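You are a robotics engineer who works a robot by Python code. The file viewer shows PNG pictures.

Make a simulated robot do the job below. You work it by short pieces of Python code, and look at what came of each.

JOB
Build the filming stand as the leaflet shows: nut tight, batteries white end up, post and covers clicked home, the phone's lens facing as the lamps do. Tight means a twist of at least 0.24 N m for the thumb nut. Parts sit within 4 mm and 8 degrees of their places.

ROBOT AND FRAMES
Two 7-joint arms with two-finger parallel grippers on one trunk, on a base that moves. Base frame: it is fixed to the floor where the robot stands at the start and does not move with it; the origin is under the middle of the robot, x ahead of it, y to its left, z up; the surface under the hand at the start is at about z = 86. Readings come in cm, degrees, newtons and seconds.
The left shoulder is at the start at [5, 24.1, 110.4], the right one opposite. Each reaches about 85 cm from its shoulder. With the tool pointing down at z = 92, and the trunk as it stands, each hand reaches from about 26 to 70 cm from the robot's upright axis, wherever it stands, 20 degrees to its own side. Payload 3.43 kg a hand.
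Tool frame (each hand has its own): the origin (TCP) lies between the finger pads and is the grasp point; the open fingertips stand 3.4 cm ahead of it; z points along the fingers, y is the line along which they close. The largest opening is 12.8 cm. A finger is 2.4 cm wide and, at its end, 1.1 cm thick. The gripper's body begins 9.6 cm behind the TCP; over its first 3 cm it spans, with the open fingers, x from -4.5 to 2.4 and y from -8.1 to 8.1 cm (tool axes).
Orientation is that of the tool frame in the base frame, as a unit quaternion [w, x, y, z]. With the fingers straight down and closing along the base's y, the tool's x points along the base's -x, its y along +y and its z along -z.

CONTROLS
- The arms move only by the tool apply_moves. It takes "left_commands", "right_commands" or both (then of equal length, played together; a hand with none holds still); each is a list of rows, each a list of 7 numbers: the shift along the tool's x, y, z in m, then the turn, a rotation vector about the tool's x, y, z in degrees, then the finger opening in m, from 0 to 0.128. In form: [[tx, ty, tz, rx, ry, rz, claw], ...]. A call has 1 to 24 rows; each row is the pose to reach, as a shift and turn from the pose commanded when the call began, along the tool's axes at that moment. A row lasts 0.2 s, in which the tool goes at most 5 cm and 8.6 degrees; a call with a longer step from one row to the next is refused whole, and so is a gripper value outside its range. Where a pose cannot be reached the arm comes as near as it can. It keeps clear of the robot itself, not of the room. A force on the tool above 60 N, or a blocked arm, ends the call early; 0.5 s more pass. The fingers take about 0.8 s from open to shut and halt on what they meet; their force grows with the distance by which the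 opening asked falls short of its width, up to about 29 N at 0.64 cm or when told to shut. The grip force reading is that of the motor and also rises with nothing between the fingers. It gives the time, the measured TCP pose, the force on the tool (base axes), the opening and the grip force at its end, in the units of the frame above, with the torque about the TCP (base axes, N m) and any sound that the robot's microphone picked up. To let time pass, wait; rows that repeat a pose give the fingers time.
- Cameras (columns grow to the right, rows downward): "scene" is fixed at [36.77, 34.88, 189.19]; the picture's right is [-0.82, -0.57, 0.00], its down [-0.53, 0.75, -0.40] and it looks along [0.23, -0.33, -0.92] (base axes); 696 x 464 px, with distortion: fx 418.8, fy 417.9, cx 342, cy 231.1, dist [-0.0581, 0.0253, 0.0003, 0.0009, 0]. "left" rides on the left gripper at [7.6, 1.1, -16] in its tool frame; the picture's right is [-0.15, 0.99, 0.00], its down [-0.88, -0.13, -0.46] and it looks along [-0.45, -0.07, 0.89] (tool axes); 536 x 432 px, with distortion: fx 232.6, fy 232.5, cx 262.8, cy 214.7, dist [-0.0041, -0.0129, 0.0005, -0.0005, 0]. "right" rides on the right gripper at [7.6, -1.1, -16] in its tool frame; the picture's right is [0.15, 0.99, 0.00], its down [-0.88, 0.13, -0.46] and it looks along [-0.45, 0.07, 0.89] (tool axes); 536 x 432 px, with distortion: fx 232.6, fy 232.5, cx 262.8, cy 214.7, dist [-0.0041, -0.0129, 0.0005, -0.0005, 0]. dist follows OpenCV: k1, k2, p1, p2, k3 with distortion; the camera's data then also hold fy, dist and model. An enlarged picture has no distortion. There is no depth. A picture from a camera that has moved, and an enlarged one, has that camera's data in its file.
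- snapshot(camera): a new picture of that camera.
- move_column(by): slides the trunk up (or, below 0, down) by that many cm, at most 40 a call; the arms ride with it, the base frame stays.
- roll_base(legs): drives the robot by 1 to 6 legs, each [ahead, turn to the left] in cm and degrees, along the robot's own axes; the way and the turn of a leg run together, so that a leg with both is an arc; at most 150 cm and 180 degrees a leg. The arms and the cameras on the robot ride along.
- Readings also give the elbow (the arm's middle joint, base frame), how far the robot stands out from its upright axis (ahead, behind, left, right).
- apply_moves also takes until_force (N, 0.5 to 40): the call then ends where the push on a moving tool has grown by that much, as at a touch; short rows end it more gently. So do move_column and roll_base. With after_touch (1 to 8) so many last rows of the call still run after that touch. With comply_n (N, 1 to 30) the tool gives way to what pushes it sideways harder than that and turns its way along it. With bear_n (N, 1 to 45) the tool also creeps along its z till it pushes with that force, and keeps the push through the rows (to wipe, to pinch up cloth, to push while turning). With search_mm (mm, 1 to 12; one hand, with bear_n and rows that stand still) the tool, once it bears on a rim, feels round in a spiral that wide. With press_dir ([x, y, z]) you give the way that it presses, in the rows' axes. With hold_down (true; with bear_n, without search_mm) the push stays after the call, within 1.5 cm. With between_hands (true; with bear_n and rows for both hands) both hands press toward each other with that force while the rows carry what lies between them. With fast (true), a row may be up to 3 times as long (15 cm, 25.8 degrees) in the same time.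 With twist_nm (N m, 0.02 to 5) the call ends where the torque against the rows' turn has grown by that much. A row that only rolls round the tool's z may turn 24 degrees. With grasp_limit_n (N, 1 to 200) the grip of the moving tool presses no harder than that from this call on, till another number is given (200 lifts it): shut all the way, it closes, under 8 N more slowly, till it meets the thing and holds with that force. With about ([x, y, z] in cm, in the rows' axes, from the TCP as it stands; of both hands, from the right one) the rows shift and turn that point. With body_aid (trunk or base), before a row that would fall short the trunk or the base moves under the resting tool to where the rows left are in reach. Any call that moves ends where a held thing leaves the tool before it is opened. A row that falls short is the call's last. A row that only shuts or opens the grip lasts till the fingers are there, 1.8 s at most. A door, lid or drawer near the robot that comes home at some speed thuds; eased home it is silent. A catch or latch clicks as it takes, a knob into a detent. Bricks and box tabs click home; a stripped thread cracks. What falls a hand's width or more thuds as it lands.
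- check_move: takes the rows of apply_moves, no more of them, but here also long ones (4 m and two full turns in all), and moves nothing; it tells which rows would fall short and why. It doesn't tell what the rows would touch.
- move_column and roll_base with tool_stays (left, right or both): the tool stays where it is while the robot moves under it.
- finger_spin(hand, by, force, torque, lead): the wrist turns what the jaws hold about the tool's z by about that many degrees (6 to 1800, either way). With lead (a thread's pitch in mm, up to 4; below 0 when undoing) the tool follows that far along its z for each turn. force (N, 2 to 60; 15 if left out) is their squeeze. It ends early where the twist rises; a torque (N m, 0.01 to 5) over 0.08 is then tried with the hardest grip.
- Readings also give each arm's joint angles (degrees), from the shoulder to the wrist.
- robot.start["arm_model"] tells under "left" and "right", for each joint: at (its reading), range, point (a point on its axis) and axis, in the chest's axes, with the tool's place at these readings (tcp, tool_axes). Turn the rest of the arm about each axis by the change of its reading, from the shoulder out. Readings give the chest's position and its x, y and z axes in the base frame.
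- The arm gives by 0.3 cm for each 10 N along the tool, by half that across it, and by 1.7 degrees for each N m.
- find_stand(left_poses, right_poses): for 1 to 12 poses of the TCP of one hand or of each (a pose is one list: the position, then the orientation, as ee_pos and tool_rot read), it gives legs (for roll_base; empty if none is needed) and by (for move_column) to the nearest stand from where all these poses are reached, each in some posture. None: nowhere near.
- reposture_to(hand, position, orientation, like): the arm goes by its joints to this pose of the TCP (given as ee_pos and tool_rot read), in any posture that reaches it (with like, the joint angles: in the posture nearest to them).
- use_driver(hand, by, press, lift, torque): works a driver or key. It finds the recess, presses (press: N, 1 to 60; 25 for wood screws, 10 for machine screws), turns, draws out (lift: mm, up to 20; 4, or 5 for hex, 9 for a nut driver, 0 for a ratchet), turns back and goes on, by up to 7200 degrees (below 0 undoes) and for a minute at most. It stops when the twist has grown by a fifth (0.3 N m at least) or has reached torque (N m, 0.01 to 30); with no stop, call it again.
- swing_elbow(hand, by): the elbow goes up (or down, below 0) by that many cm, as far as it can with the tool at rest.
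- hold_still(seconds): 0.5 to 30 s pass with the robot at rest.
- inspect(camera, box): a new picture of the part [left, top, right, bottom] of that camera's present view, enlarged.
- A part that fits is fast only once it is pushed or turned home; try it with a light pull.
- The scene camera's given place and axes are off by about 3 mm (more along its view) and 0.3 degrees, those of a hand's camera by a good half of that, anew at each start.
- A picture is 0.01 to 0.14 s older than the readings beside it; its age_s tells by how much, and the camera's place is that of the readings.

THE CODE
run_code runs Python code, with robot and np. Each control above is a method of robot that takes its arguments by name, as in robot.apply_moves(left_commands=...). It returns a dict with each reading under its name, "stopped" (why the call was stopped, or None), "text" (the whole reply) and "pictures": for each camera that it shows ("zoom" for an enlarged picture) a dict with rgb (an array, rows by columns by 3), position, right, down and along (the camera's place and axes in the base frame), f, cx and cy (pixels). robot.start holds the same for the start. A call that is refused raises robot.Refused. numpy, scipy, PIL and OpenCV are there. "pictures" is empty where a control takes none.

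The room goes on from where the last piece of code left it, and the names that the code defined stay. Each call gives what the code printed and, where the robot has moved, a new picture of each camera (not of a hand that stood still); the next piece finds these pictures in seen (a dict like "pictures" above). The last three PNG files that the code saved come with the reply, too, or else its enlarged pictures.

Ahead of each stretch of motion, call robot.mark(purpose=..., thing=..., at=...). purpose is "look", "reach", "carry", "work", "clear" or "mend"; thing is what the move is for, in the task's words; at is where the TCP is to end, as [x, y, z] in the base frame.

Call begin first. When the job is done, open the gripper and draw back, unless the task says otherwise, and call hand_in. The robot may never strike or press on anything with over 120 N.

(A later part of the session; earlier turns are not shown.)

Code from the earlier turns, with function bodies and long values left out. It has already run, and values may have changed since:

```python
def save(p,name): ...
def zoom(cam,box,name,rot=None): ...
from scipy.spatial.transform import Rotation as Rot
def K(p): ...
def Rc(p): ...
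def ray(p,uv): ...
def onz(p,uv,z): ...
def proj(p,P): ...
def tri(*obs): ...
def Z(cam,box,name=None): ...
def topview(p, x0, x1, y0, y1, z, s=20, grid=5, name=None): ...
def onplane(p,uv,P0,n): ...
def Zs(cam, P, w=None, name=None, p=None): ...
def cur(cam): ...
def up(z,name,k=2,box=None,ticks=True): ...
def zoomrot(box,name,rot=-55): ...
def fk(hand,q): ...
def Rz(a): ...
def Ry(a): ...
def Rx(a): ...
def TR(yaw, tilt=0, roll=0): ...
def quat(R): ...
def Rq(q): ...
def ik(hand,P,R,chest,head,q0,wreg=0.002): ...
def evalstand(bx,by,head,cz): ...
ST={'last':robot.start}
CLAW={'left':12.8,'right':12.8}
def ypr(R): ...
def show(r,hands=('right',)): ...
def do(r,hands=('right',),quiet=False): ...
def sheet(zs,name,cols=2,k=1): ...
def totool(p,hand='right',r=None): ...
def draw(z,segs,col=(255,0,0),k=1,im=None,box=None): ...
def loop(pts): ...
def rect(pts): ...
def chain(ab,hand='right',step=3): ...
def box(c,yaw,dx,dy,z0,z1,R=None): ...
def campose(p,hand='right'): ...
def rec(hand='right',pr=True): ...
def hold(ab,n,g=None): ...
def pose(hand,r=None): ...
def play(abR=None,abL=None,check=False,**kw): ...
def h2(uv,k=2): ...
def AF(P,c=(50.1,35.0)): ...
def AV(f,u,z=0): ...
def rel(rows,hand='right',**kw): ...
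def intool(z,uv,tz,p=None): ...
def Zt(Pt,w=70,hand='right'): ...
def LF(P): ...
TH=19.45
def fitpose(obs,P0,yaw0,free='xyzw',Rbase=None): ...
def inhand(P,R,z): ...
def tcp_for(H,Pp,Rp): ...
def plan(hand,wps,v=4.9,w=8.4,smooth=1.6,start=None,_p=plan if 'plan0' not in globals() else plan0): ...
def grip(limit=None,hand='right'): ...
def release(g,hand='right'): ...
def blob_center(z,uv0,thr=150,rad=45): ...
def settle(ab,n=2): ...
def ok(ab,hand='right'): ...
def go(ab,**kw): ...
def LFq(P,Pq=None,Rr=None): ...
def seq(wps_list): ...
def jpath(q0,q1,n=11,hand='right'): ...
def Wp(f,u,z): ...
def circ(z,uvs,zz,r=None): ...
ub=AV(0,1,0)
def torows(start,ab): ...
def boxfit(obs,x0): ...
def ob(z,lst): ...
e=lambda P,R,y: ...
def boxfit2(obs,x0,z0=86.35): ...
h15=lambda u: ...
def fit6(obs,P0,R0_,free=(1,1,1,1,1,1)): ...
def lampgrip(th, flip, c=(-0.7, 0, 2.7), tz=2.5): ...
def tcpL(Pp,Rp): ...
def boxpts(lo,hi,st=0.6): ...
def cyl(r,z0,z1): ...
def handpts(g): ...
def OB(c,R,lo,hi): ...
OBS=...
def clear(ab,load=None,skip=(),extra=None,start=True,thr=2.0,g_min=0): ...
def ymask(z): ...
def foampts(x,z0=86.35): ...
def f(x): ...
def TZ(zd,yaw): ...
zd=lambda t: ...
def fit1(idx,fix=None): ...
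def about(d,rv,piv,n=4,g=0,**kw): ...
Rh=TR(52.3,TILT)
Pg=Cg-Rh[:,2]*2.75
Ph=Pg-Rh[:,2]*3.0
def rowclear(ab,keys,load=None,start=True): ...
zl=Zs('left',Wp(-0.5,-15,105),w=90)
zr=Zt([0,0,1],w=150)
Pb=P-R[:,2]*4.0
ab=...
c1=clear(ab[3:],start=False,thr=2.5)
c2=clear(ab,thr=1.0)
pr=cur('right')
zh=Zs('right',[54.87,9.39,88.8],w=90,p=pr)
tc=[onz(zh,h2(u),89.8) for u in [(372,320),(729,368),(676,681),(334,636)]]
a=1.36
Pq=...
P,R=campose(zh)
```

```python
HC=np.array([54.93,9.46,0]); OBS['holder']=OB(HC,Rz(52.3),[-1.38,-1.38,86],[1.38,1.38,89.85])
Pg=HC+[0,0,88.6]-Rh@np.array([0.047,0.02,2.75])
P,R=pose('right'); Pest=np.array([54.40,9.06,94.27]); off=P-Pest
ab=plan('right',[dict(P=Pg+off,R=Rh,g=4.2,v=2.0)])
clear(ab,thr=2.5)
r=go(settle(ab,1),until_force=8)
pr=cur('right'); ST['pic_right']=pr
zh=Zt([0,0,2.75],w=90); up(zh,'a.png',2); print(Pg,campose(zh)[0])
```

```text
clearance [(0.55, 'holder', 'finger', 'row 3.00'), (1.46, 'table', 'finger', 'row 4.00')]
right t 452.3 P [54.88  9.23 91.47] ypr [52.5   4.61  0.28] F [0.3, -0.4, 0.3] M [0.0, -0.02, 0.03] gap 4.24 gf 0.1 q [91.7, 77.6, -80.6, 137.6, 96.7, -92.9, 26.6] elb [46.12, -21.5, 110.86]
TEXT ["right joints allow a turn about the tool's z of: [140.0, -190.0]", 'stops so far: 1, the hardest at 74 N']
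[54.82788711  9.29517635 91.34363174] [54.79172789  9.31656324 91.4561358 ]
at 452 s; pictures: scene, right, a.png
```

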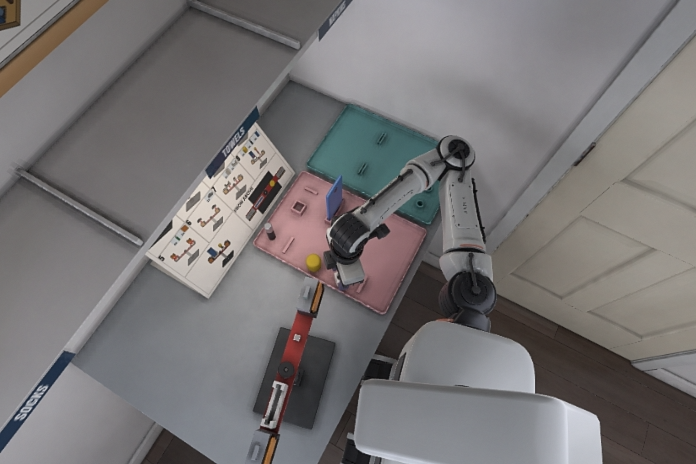

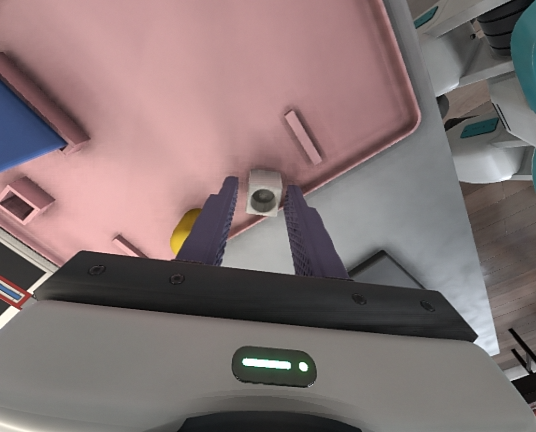

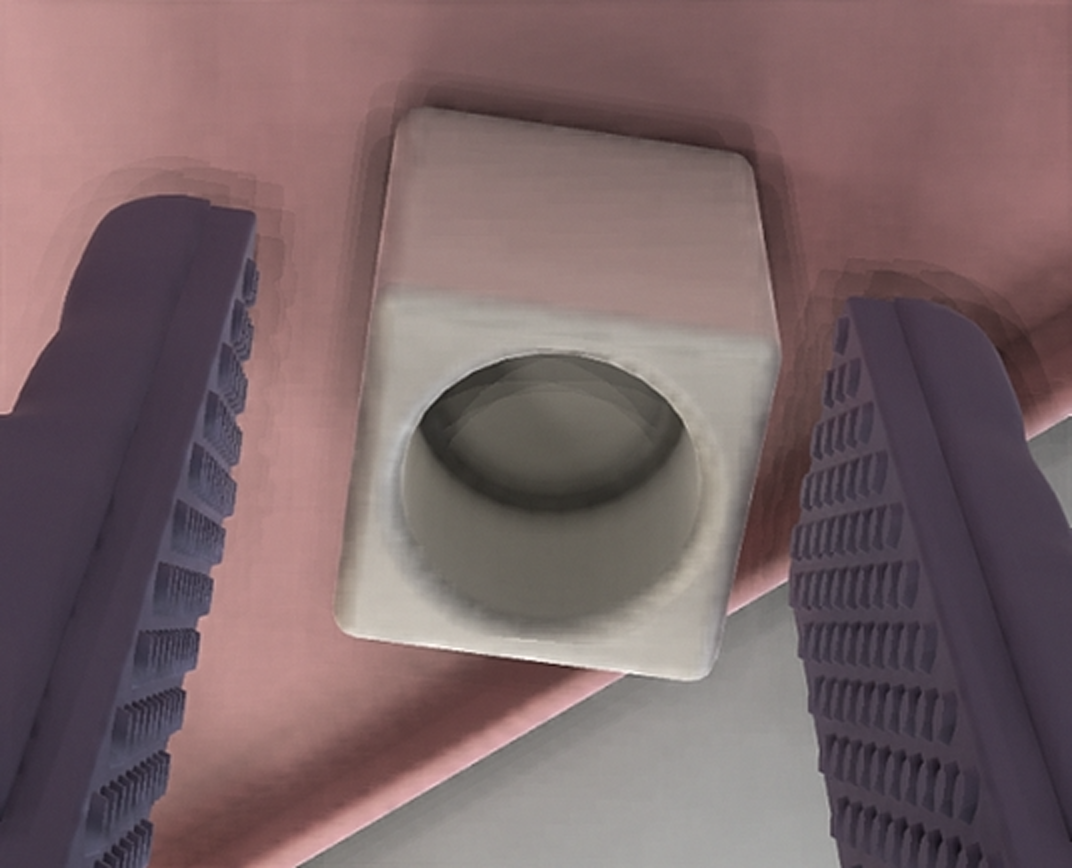

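```python
r=grip(15)
pr=cur('right'); ST['pic_right']=pr
zh=Zt([0,0,2.75],w=80); up(zh,'a.png',2); print(campose(zh)[0],ypr(campose(zh)[1]))
```

```text
right t 453.7 P [54.83  9.22 91.47] ypr [52.61  4.92  0.12] F [-0.6, -1.0, 0.5] M [0.0, -0.06, 0.02] gap 2.76 gf 13.3 q [91.6, 78.0, -80.5, 138.1, 96.4, -92.6, 26.5] elb [46.22, -21.16, 110.94]
TEXT ["right joints allow a turn about the tool's z of: [140.0, -190.0]", 'stops so far: 1, the hardest at 74 N']
[54.86582868  9.33644909 91.50825136] [52.6193935   5.10961491  0.16456419]
at 454 s; pictures: scene, right, a.png
```

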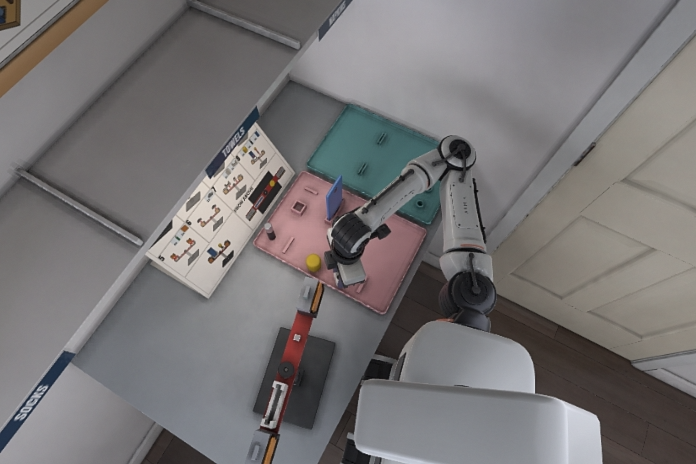

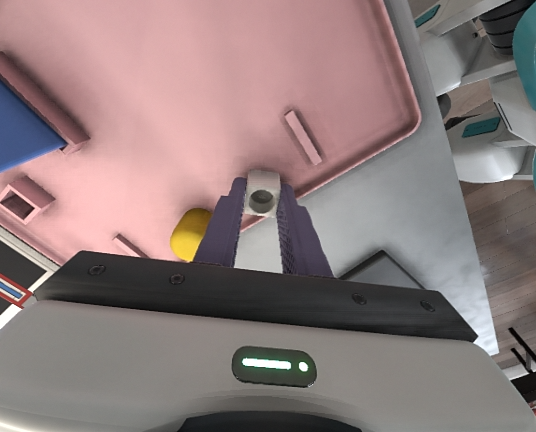

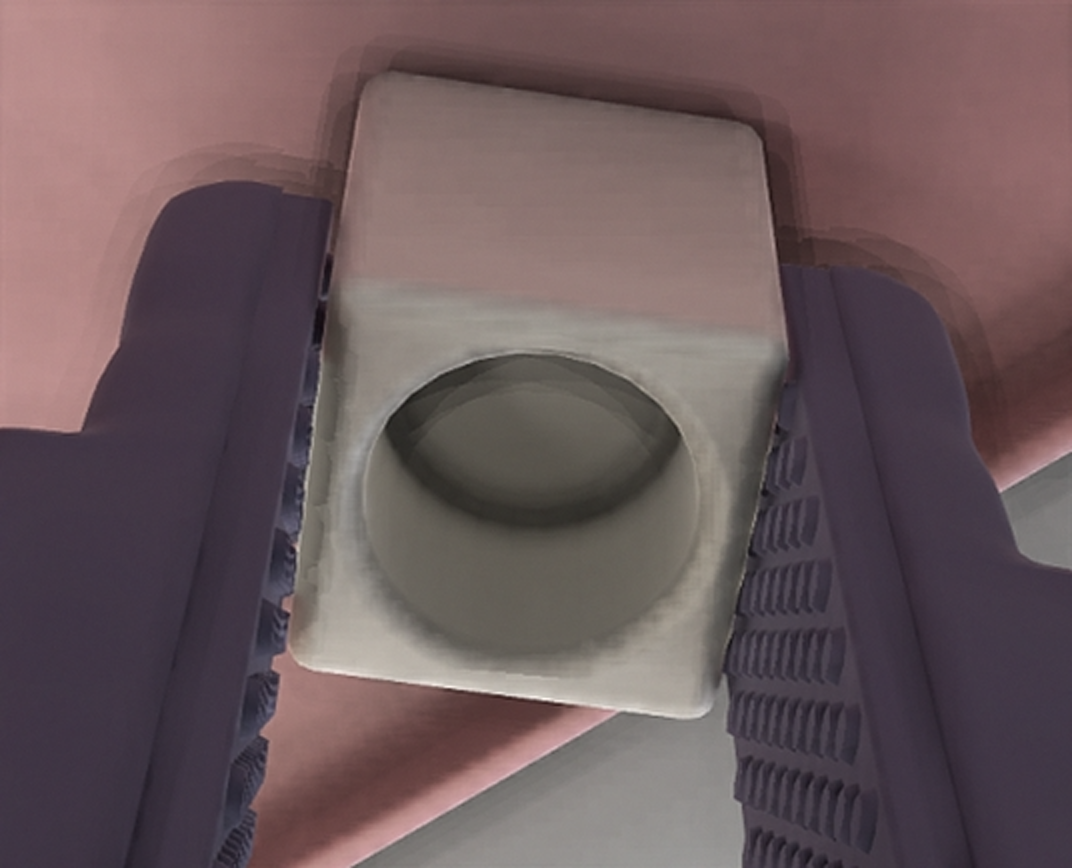

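```python
a=1.39
hob=ob(zh,[((335,274),(-a,-a,3.42)),((790,334),(-a,a,3.42)),((716,724),(a,a,3.42)),((285,665),(a,-a,3.42)),((367,66),(-a,-a,0.03)),((760,123),(-a,a,0.03))])
Pq,Rq_=fitpose(hob,[54.93,9.46,86.35],52.3,'xyzw')
Pq,Rq_=fitpose(hob,[54.93,9.46,86.35],52.3,'xyw')
Hh=inhand(Pq,Rq_,zh); print(Hh[0].round(3),ypr(TR(0)@Hh[1]@TR(0)) if 0 else Rot.from_matrix(Hh[1]).as_rotvec(degrees=True))
LOADH=boxpts([-a,-a,0],[a,a,3.48])@Hh[1].T+Hh[0]
PEG=Wp(0.0,-6.57,0)
Pt,Rt=tcp_for(Hh,PEG+[0,0,103.95],Rz(TH)); print(Pt,AF(Pt),ypr(Rt))
P,R=pose('right')
ab=plan('right',[dict(P=P+[0,0,2.0]+AV(-0.3,-0.3),v=2.5),dict(P=P+AV(-2.2,-1.2,9)),dict(P=Wp(-7.5,-23,110),R=TR(38,5)),dict(P=Wp(-7.0,-13,114),R=Rt),dict(P=Pt+AV(-2.0,0,4.5)),dict(P=Pt+[0,0,1.5],v=3),dict(P=Pt,v=2)])
ab=[(p_,r_,2.76) for p_,r_,g in ab]
CL=CLAW['right']; CLAW['right']=2.76
rowclear(ab,['lampR','cradle'],load=LOADH)
clear(ab,load=LOADH,skip=('holder','table'),thr=3.0)
CLAW['right']=CL
print(ok(ab))
```

```text
fit [55.    9.55 86.32] yaw 52.81 p 0.00 r 0.00 rms px 1.12
fit [54.99  9.54 86.35] yaw 52.81 p 0.00 r 0.00 rms px 1.13
[0.224 0.011 5.159] [  -0.28475228 -174.8897255    -0.23795264]
[ 52.07346674  28.70293434 109.10825136] [ -0.24  -6.59 109.11] [19.25608151  5.10961491  0.16456419]
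0 [ -4.12 -25.88  91.47] [52.  5.  0.] 2.8 {'lampR': [5.4, 3.5, 13.4], 'cradle': [25.8, 21.5, 29.2]}
1 [ -4.25 -26.    92.28] [52.  5.  0.] 2.8 {'lampR': [5.5, 3.7, 12.7], 'cradle': [25.9, 21.7, 29.0]}
2 [ -4.95 -26.42  95.31] [52.  5.  0.] 2.8 {'lampR': [6.1, 4.1, 10.4], 'cradle': [26.4, 22.3, 28.4]}
3 [ -6.03 -26.62  99.75] [51.  5.  0.] 2.8 {'lampR': [6.6, 5.0, 7.8], 'cradle': [26.6, 23.0, 27.7]}
4 [ -6.79 -25.47 104.23] [47.  5.  0.] 2.8 {'lampR': [5.9, 7.5, 6.1], 'cradle': [25.5, 22.7, 26.5]}
5 [ -7.26 -23.35 108.41] [40.  5.  0.] 2.8 {'lampR': [4.7, 10.9, 4.8], 'cradle': [23.5, 22.2, 24.5]}
6 [ -7.34 -19.9  111.21] [32.  5.  0.] 2.8 {'lampR': [3.6, 13.3, 3.4], 'cradle': [20.4, 20.8, 21.3]}
7 [ -7.05 -15.5  112.95] [24.  5.  0.] 2.8 {'lampR': [3.2, 14.9, 2.8], 'cradle': [16.3, 19.1, 17.1]}
8 [ -5.6  -11.33 113.79] [20.  5.  0.] 2.8 {'lampR': [2.8, 15.5, 1.5], 'cradle': [12.2, 17.6, 12.9]}
9 [ -3.    -7.9  113.39] [19.  5.  0.] 2.8 {'lampR': [2.3, 14.9, 2.4], 'cradle': [8.5, 16.1, 9.1]}
10 [ -1.04  -6.6  111.69] [19.  5.  0.] 2.8 {'lampR': [2.6, 13.0, 3.7], 'cradle': [6.7, 14.1, 7.7]}
11 [ -0.28  -6.59 109.76] [19.  5.  0.] 2.8 {'lampR': [2.5, 11.0, 3.7], 'cradle': [6.5, 12.1, 7.7]}
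12 [ -0.24  -6.59 109.11] [19.  5.  0.] 2.8 {'lampR': [2.2, 10.4, 3.7], 'cradle': [6.3, 11.5, 7.7]}
clearance [(0.4, 'pegRi', 'load', 'row 12.00'), (0.59, 'lampR', 'load', 'row 8.50'), (1.6, 'bar', 'load', 'row 12.00'), (1.76, 'lampR', 'finger', 'row 9.00'), (2.19, 'pegRi', 'finger', 'row 12.00'), (2.74, 'nut', 'finger', 'row 12.00'), (2.82, 'handleR', 'finger', 'row 8.50'), (2.98, 'foam', 'finger', 'row 0.00')]
True
at 454 s; pictures: scene
```

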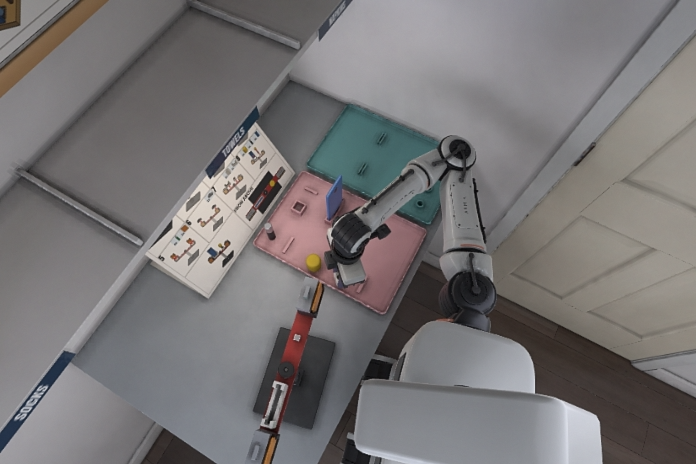

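```python
Pt,Rt=tcp_for(Hh,PEG+[0,0,104.85],Rz(TH))
ab=plan('right',[dict(P=P+[0,0,2.0]+AV(-0.3,-0.3),v=2.5),dict(P=P+AV(-2.2,-1.2,9)),dict(P=Wp(-7.8,-23,110),R=TR(38,5)),dict(P=Wp(-8.0,-12,113.5),R=Rt),dict(P=Wp(-6.0,-6.8,113.5)),dict(P=Pt+AV(-1.2,0,2.0),v=4),dict(P=Pt,v=2)])
ab=[(p_,r_,2.76) for p_,r_,g in ab]
CL=CLAW['right']; CLAW['right']=2.76
c=clear(ab,load=LOADH,skip=('holder','table'),thr=3.0)
CLAW['right']=CL
assert all(x[0]>1.5 for x in c if x[1] not in('pegRi',))
ab=[(p_,r_,0) for p_,r_,g in ab]
robot.mark(purpose='carry',thing='mic holder',at=[float(x) for x in Pt-[0,0,2.5]])
r=go(settle(ab,2))
pr=cur('right'); ST['pic_right']=pr
zh=Zt([0.6,0,4.5],w=90); up(zh,'a.png',2)
zl=Zs('left',PEG+[0,0,105],w=70); up(zl,'b.png',2)
print(Pt,campose(zh)[0],ypr(campose(zh)[1]))
```

```text
clearance [(1.3, 'pegRi', 'load', 'row 12.00'), (2.11, 'lampR', 'finger', 'row 9.00'), (2.18, 'lampR', 'load', 'row 8.50'), (2.5, 'bar', 'load', 'row 12.00'), (2.98, 'foam', 'finger', 'row 0.00')]
right t 456.6 P [ 52.03  28.92 110.06] ypr [19.46  5.26  0.14] F [-0.3, 0.0, -0.1] M [-0.01, 0.0, -0.01] gap 2.76 gf 12.8 q [125.4, 28.8, -84.5, 106.8, 121.7, -100.3, 81.6] elb [54.66, -1.1, 126.66]
TEXT ["right joints allow a turn about the tool's z of: [120.0, -260.0]", 'stops so far: 1, the hardest at 74 N']
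[ 52.07346674  28.70293434 110.00825136] [ 52.06005626  28.96061325 110.13597054] [19.37629303  5.337167    0.25350758]
at 457 s; pictures: scene, right, a.png, b.png
```

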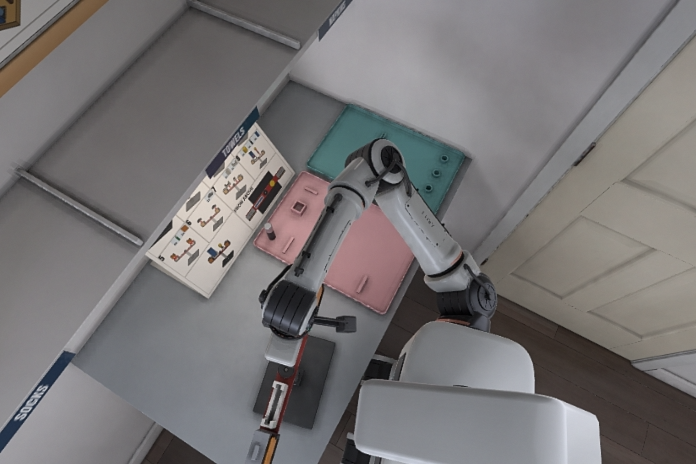

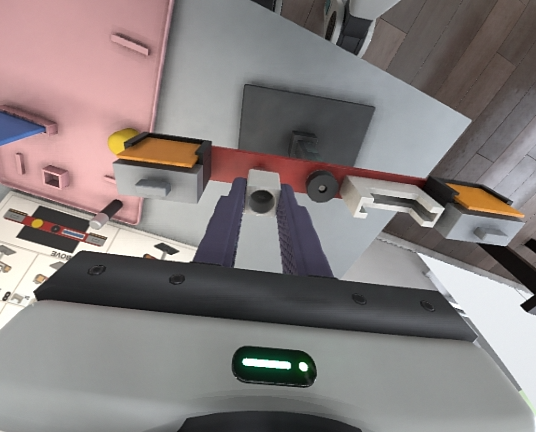

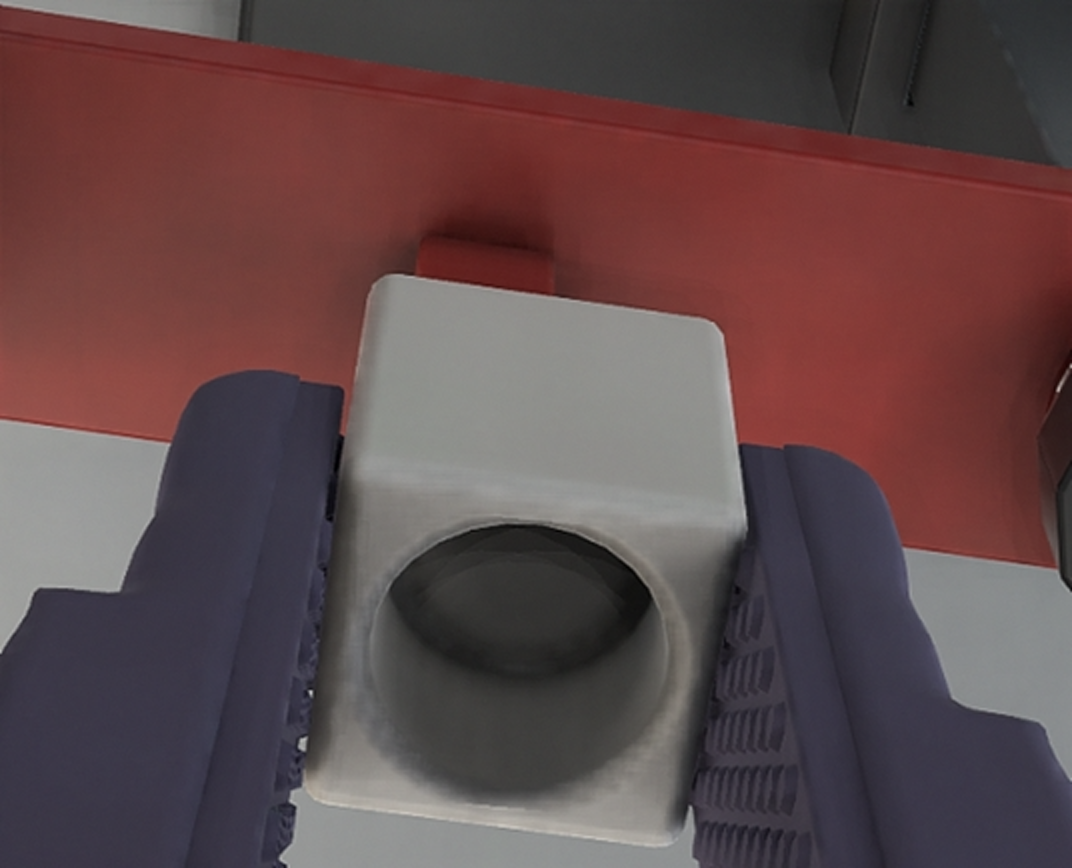

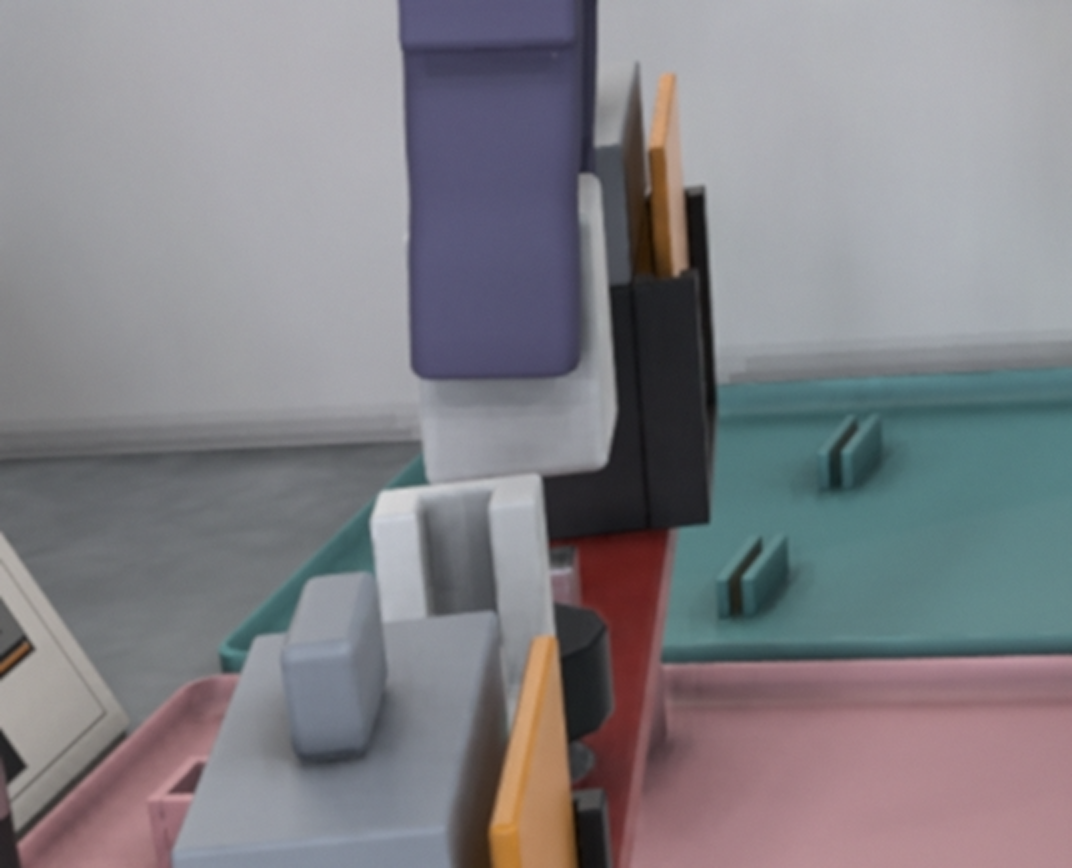

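```python
Pc,Rc_=campose(zh)
Ph_,Rh_=Pc+Rc_@Hh[0],Rc_@Hh[1]
print('holder pred',AF(Ph_),Rot.from_matrix(Rh_).as_euler('ZYX',degrees=True))
mods=[(-a,-a,0.03),(-a,a,0.03),(a,-a,3.42),(a,a,3.42),(-a,-a,3.42),(-a,a,3.42)]
print([((proj(zh,Ph_+Rh_@np.array(m))[0]+.5)*2-.5).round(0) for m in mods])
for zz in (102.2,102.35):
    print(zz,[AF(onz(zh,h2(u),zz)) for u in [(420,234),(555,253)]])
    print('  near',[AF(onz(zh,h2(u),zz)) for u in [(5,34),(536,112),(1068,193)]])
    print('  far',[AF(onz(zh,h2(u),zz)) for u in [(2,419),(168,441),(908,549),(1050,567)]])
# left camera: f of the holder's near-left edge and the peg's
for nm,u,uu in [('holder bl',(428,482),-6.35+1.39),('holder br',(606,468),-6.35+1.39),('holder tr',(597,180),-6.35+1.39),('holder far br',(617,412),-6.35-1.39),('peg top near',(575,568),-6.57+0.6),('peg top far',(578,548),-6.57-0.6),('peg side',(580,600),-6.57+0.6)]:
    print(nm,AF(onplane(zl,h2(u),Wp(0,uu,0),ub)))
zl2=Zs('left',PEG+[0,0,104],w=40); up(zl2,'b.png',2)
```

```text
holder pred [  0.09  -6.31 104.98] [19.57813431 -0.22785663  0.0877878 ]
[array([373., 269.]), array([726., 319.]), array([302., 801.]), array([681., 849.]), array([343., 453.]), array([751., 508.])]
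102.2 [array([ -0.58,  -7.38, 102.2 ]), array([ -0.58,  -6.18, 102.2 ])]
  near [array([ -1.81, -11.05, 102.2 ]), array([ -1.8 ,  -6.53, 102.2 ]), array([ -1.78,  -1.87, 102.2 ])]
  far [array([  1.73, -10.93, 102.2 ]), array([  1.73,  -9.41, 102.2 ]), array([  1.8 ,  -2.49, 102.2 ]), array([  1.78,  -1.14, 102.2 ])]
102.35 [array([ -0.63,  -7.38, 102.35]), array([ -0.64,  -6.19, 102.35])]
  near [array([ -1.85, -11.03, 102.35]), array([ -1.85,  -6.53, 102.35]), array([ -1.82,  -1.9 , 102.35])]
  far [array([  1.66, -10.9 , 102.35]), array([  1.66,  -9.4 , 102.35]), array([  1.73,  -2.52, 102.35]), array([  1.71,  -1.18, 102.35])]
holder bl [  1.43  -4.96 104.99]
holder br [ -1.31  -4.96 104.91]
holder tr [ -1.49  -4.96 108.86]
holder far br [ -1.33  -7.74 104.96]
peg top near [ -0.63  -5.97 103.19]
peg top far [ -0.59  -7.17 103.14]
peg side [ -0.66  -5.97 102.7 ]
at 457 s; pictures: b.png
```

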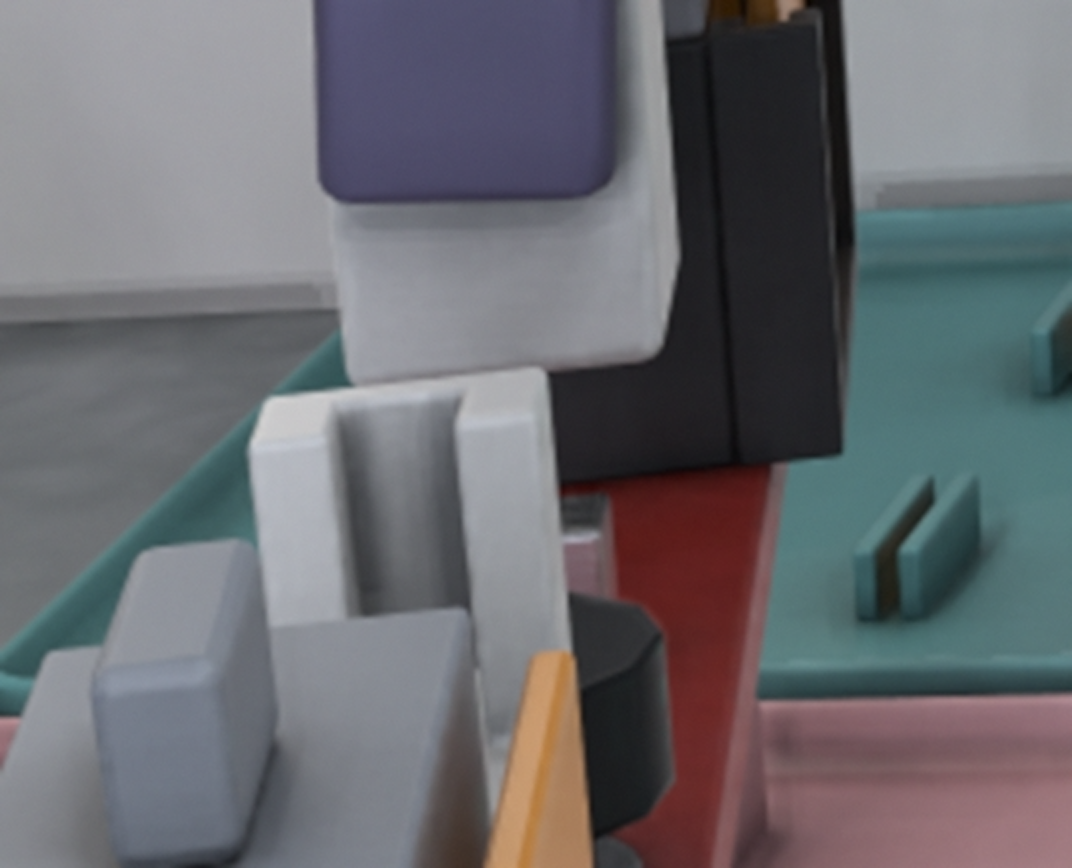

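```python
d=AV(-0.04,-0.28,-0.45)
r=rel([(d*0.6,0),(d,0),(d,0)])
pr=cur('right'); ST['pic_right']=pr
zh=Zt([0.6,0,4.5],w=90); up(zh,'a.png',2)
zl2=Zs('left',PEG+[0,0,104],w=40); up(zl2,'b.png',2)
Pc,Rc_=campose(zh); Ph_,Rh_=Pc+Rc_@Hh[0],Rc_@Hh[1]
print('holder pred',AF(Ph_),Rot.from_matrix(Rh_).as_euler('ZYX',degrees=True))
```

```text
right t 457.3 P [ 52.18  28.63 109.56] ypr [19.46  5.26  0.14] F [-0.1, -0.4, -0.2] M [0.01, 0.02, -0.01] gap 2.76 gf 12.8 q [124.9, 29.5, -84.7, 107.8, 121.1, -99.9, 81.5] elb [54.72, -0.81, 126.15]
TEXT ["right joints allow a turn about the tool's z of: [120.0, -260.0]", 'stops so far: 1, the hardest at 74 N']
holder pred [  0.13  -6.81 104.4 ] [19.65516139 -0.2351436   0.07384523]
at 457 s; pictures: scene, right, a.png, b.png
```

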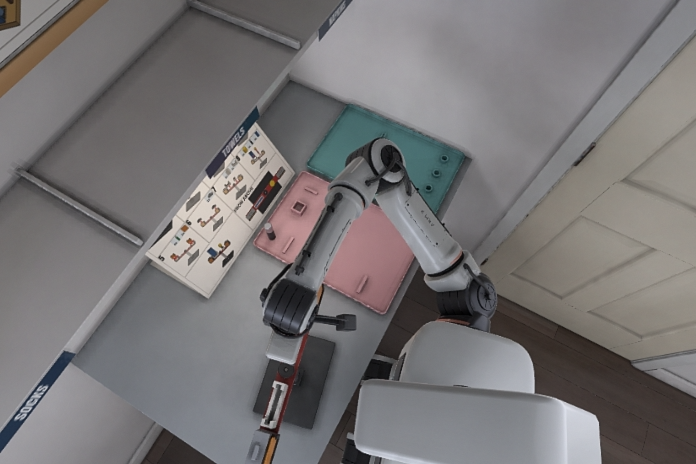

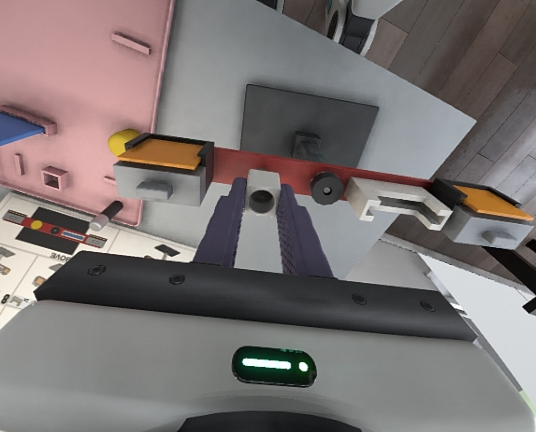

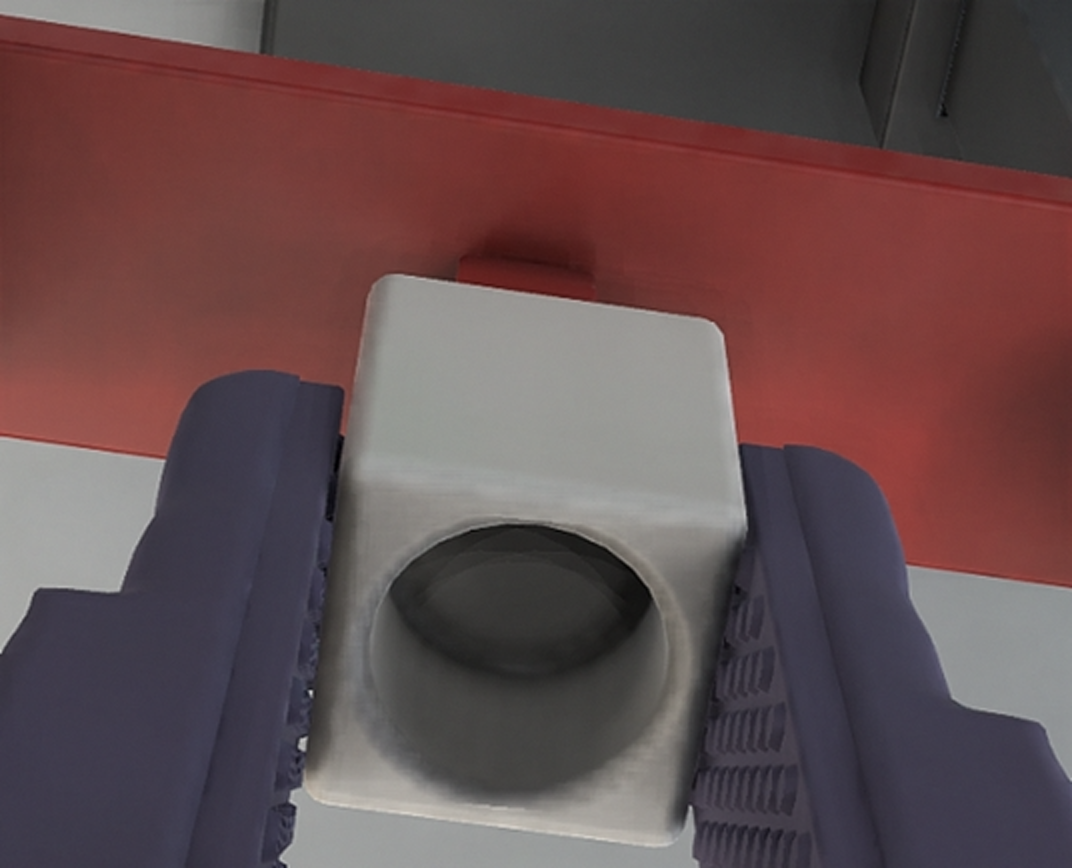

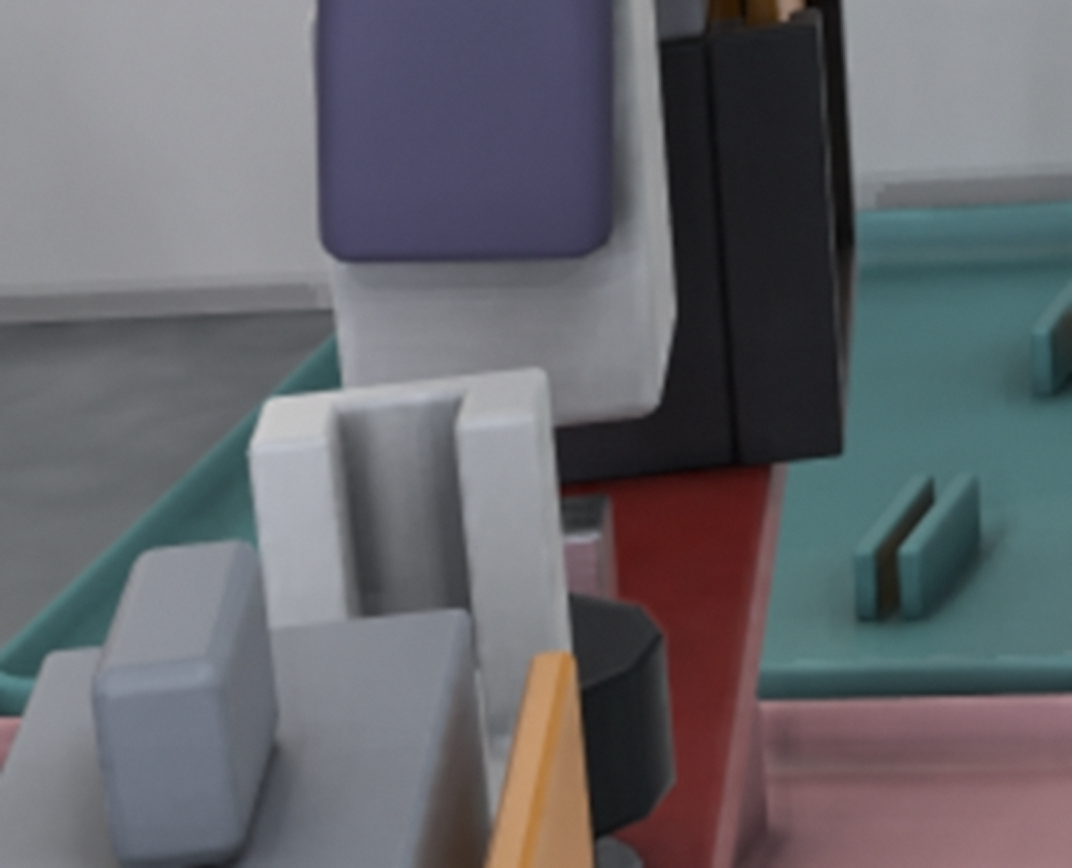

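```python
for zz in (102.15,102.3):
    print(zz,[AF(onz(zh,h2(u),zz)) for u in [(459,254),(595,272)]])
    print('  near',[AF(onz(zh,h2(u),zz)) for u in [(5,45),(536,124),(1068,204)]])
    print('  far',[AF(onz(zh,h2(u),zz)) for u in [(2,435),(162,457),(912,566),(1068,587)]])
print('holder',[AF(onz(zh,h2(u),Ph_[2]+0.03)) for u in [(373,270),(721,320)]])
for nm,u,uu in [('holder l',(343,380),-6.7+1.39),('holder l',(334,275),-6.7+1.39),('holder br',(660,412),-6.7+1.39),('holder far br',(678,315),-6.7-1.39),('peg top near',(603,532),-6.65+0.6),('peg top far',(611,494),-6.65-0.6),('peg side',(618,590),-6.65-0.6)]:
    print(nm,AF(onplane(zl2,h2(u),Wp(0,uu,0),ub)))
```

```text
102.15 [array([ -0.61,  -7.52, 102.15]), array([ -0.62,  -6.34, 102.15])]
  near [array([ -1.84, -11.46, 102.15]), array([ -1.84,  -7.03, 102.15]), array([ -1.82,  -2.46, 102.15])]
  far [array([  1.68, -11.33, 102.15]), array([  1.68,  -9.9 , 102.15]), array([  1.74,  -3.02, 102.15]), array([  1.74,  -1.56, 102.15])]
102.3 [array([ -0.67,  -7.52, 102.3 ]), array([ -0.68,  -6.35, 102.3 ])]
  near [array([ -1.89, -11.44, 102.3 ]), array([ -1.89,  -7.04, 102.3 ]), array([ -1.87,  -2.5 , 102.3 ])]
  far [array([  1.61, -11.31, 102.3 ]), array([  1.61,  -9.89, 102.3 ]), array([  1.67,  -3.05, 102.3 ]), array([  1.66,  -1.6 , 102.3 ])]
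holder [array([ -1.25,  -8.2 , 104.43]), array([ -1.25,  -5.46, 104.43])]
holder l [  1.51  -5.31 104.92]
holder l [  1.49  -5.31 105.79]
holder br [ -1.26  -5.31 104.36]
holder far br [ -1.27  -8.09 104.41]
peg top near [ -0.6   -6.05 103.18]
peg top far [ -0.6   -7.25 103.15]
peg side [ -0.59  -7.25 102.29]
at 457 s; pictures: none, as the robot has not moved
```

```python
d=AV(-0.13,-0.09,0)
rows=[(d+[0,0,-z],0) for z in (0.3,0.55,0.8,1.05,1.3,1.6,1.9,2.15,2.4)]
r=rel(rows,until_force=4)
pr=cur('right'); ST['pic_right']=pr
zh=Zt([0.6,0,4.5],w=90); up(zh,'a.png',2)
zl2=Zs('left',PEG+[0,0,104],w=40); up(zl2,'b.png',2)
Pc,Rc_=campose(zh); Ph_,Rh_=Pc+Rc_@Hh[0],Rc_@Hh[1]
print('holder pred',AF(Ph_),Rot.from_matrix(Rh_).as_euler('ZYX',degrees=True))
```

```text
right t 459.1 P [ 52.21  28.43 108.29] ypr [19.32  5.47  0.7 ] F [-0.1, 1.4, 0.2] M [0.05, -0.02, -0.02] gap 2.76 gf 13.3 q [123.6, 30.7, -85.0, 110.3, 120.0, -98.3, 82.4] elb [54.96, -1.49, 125.61]
STOPPED stopped in row 7 (right hand): the force on the tool changed by as much as was asked; the commanded pose now lies on the row's line, as far along as the tool got
TEXT ["right joints allow a turn about the tool's z of: [120.0, -260.0]", 'stops so far: 1, the hardest at 74 N', "stopped in row 7 (right hand): the force on the tool changed by as much as was asked; the commanded pose now lies on the row's line, as far along as the tool got"]
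holder pred [ -0.07  -6.88 103.22] [19.61890635 -0.39730141  0.60381498]
at 459 s; pictures: scene, right, a.png, b.png
```

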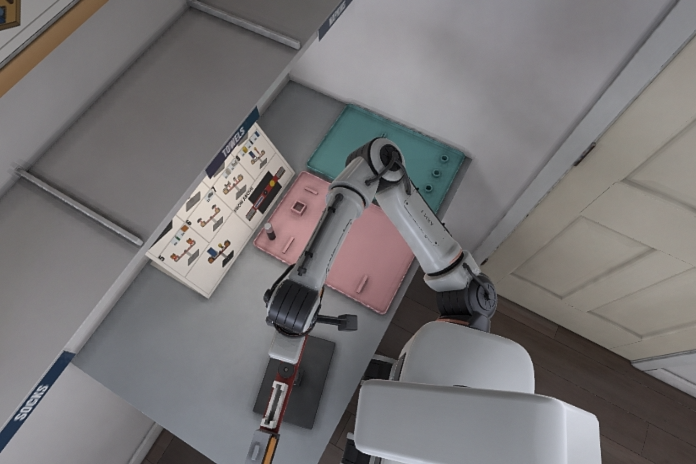

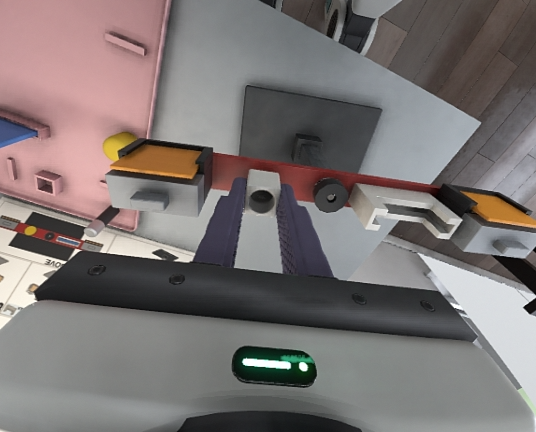

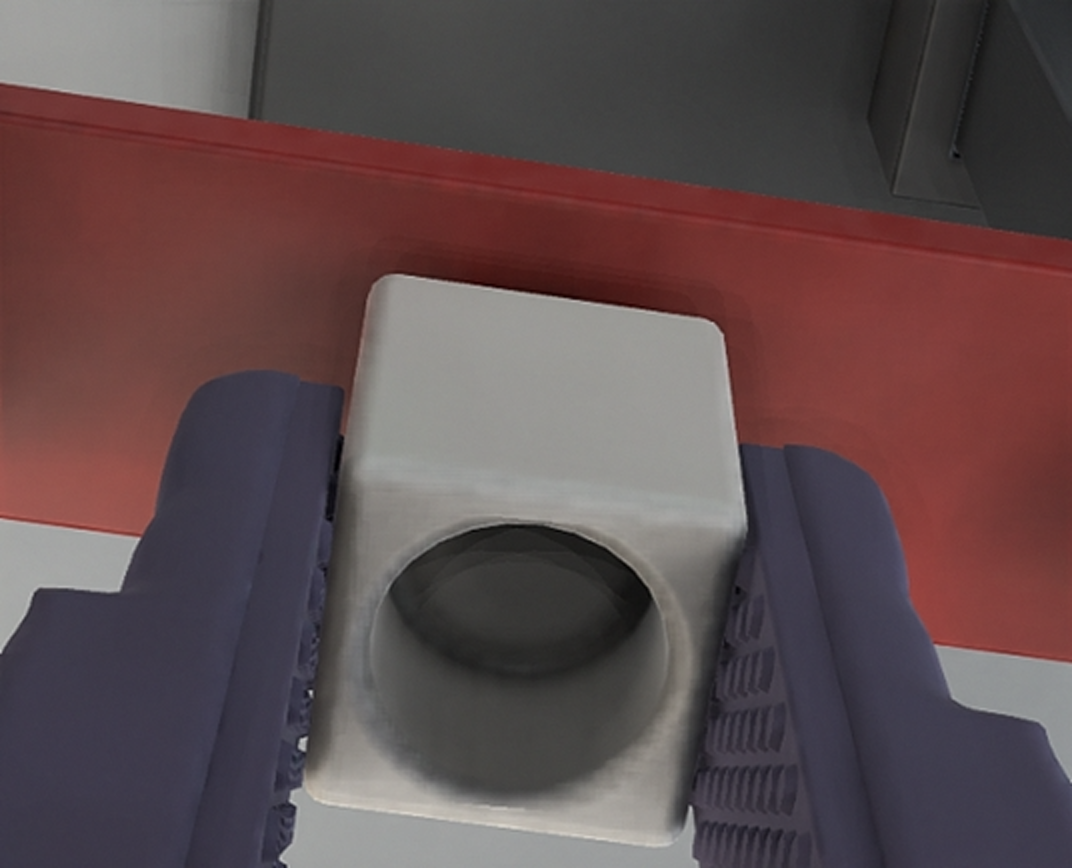

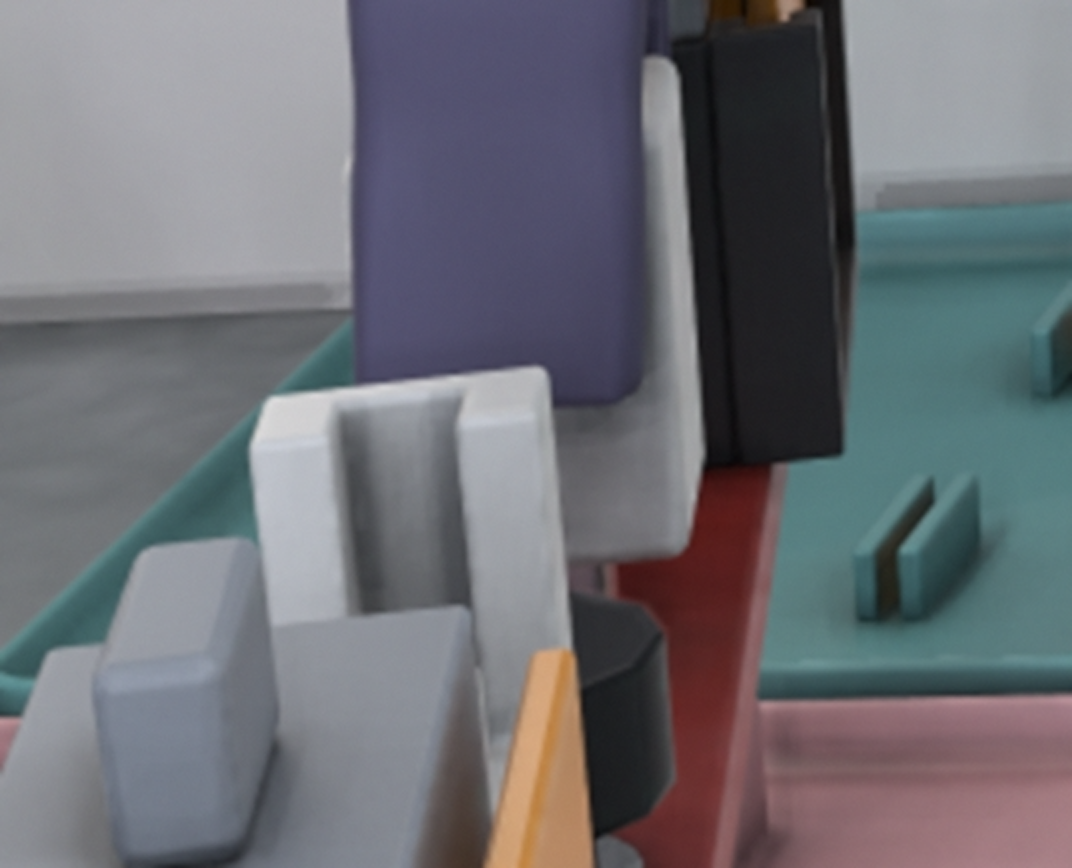

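```python
for nm,u,uu in [('holder br',(687,553),-6.7+1.39),('holder far br',(706,450),-6.7-1.39)]:
    print(nm,AF(onplane(zl2,h2(u),Wp(0,uu,0),ub)))
print('  near',[AF(onz(zh,h2(u),102.15)) for u in [(5,113),(536,190),(1068,270)]])
print('  far',[AF(onz(zh,h2(u),102.15)) for u in [(2,518),(135,537),(938,643),(1068,661)]])
print('holder',[AF(onz(zh,h2(u),Ph_[2]+0.03)) for u in [(373,270),(721,320)]])
print(Rz(-TH)@np.array(r['right_force'] if 'right_force' in r else [0,0,0]), [k for k in r.keys()])
```

```text
holder br [ -1.39  -5.31 103.14]
holder far br [ -1.42  -8.09 103.2 ]
  near [array([ -1.9 , -11.31, 102.15]), array([ -1.89,  -7.06, 102.15]), array([ -1.85,  -2.67, 102.15])]
  far [array([  1.67, -11.18, 102.15]), array([  1.69, -10.04, 102.15]), array([  1.7 ,  -2.94, 102.15]), array([  1.71,  -1.76, 102.15])]
holder [array([ -1.46,  -8.28, 103.25]), array([ -1.45,  -5.53, 103.25])]
[0. 0. 0.] ['stopped', 'text', 't', 'left_ee_pos', 'left_tool_rot', 'left_contact_force', 'left_moment', 'left_finger_gap', 'left_finger_force', 'left_joint angles', 'left_elbow', 'right_ee_pos', 'right_tool_rot', 'right_contact_force', 'right_moment', 'right_finger_gap', 'right_finger_force', 'right_joint angles', 'right_elbow', "right joints allow a turn about the tool's z of", 'trunk travel left (down, up)', 'robot x, y, heading', 'stands out', 'chest position', 'chest axes', 'stops so far', 'stopped in row 7 (right hand)', 'pictures']
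at 459 s; pictures: none, as the robot has not moved
```

```python
d=AV(0.01,0.07,0)
rows=[(d+[0,0,-z],0) for z in (0.05,0.25,0.5,0.75,1.0,1.2,1.4)]
r=rel(rows,until_force=5)
pr=cur('right'); ST['pic_right']=pr
zh=Zt([0.6,0,4.5],w=90); up(zh,'a.png',2)
zl2=Zs('left',PEG+[0,0,104],w=40); up(zl2,'b.png',2)
Pc,Rc_=campose(zh); Ph_,Rh_=Pc+Rc_@Hh[0],Rc_@Hh[1]
print('holder pred',AF(Ph_),Rot.from_matrix(Rh_).as_euler('ZYX',degrees=True))
```

```text
right t 461.0 P [ 52.1   28.51 107.31] ypr [19.35  5.01  0.08] F [-0.3, 0.8, 0.3] M [0.04, 0.03, -0.04] gap 2.76 gf 13.4 q [122.6, 30.5, -85.6, 111.1, 119.0, -97.7, 82.9] elb [55.12, -1.61, 125.07]
STOPPED stopped in row 7 (right hand): the force on the tool changed by as much as was asked; the commanded pose now lies on the row's line, as far along as the tool got
TEXT ["right joints allow a turn about the tool's z of: [120.0, -260.0]", 'stops so far: 1, the hardest at 74 N', "stopped in row 7 (right hand): the force on the tool changed by as much as was asked; the commanded pose now lies on the row's line, as far along as the tool got"]
holder pred [  0.05  -6.94 102.11] [19.58431072 -0.05737586 -0.0302027 ]
at 461 s; pictures: scene, right, a.png, b.png
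```

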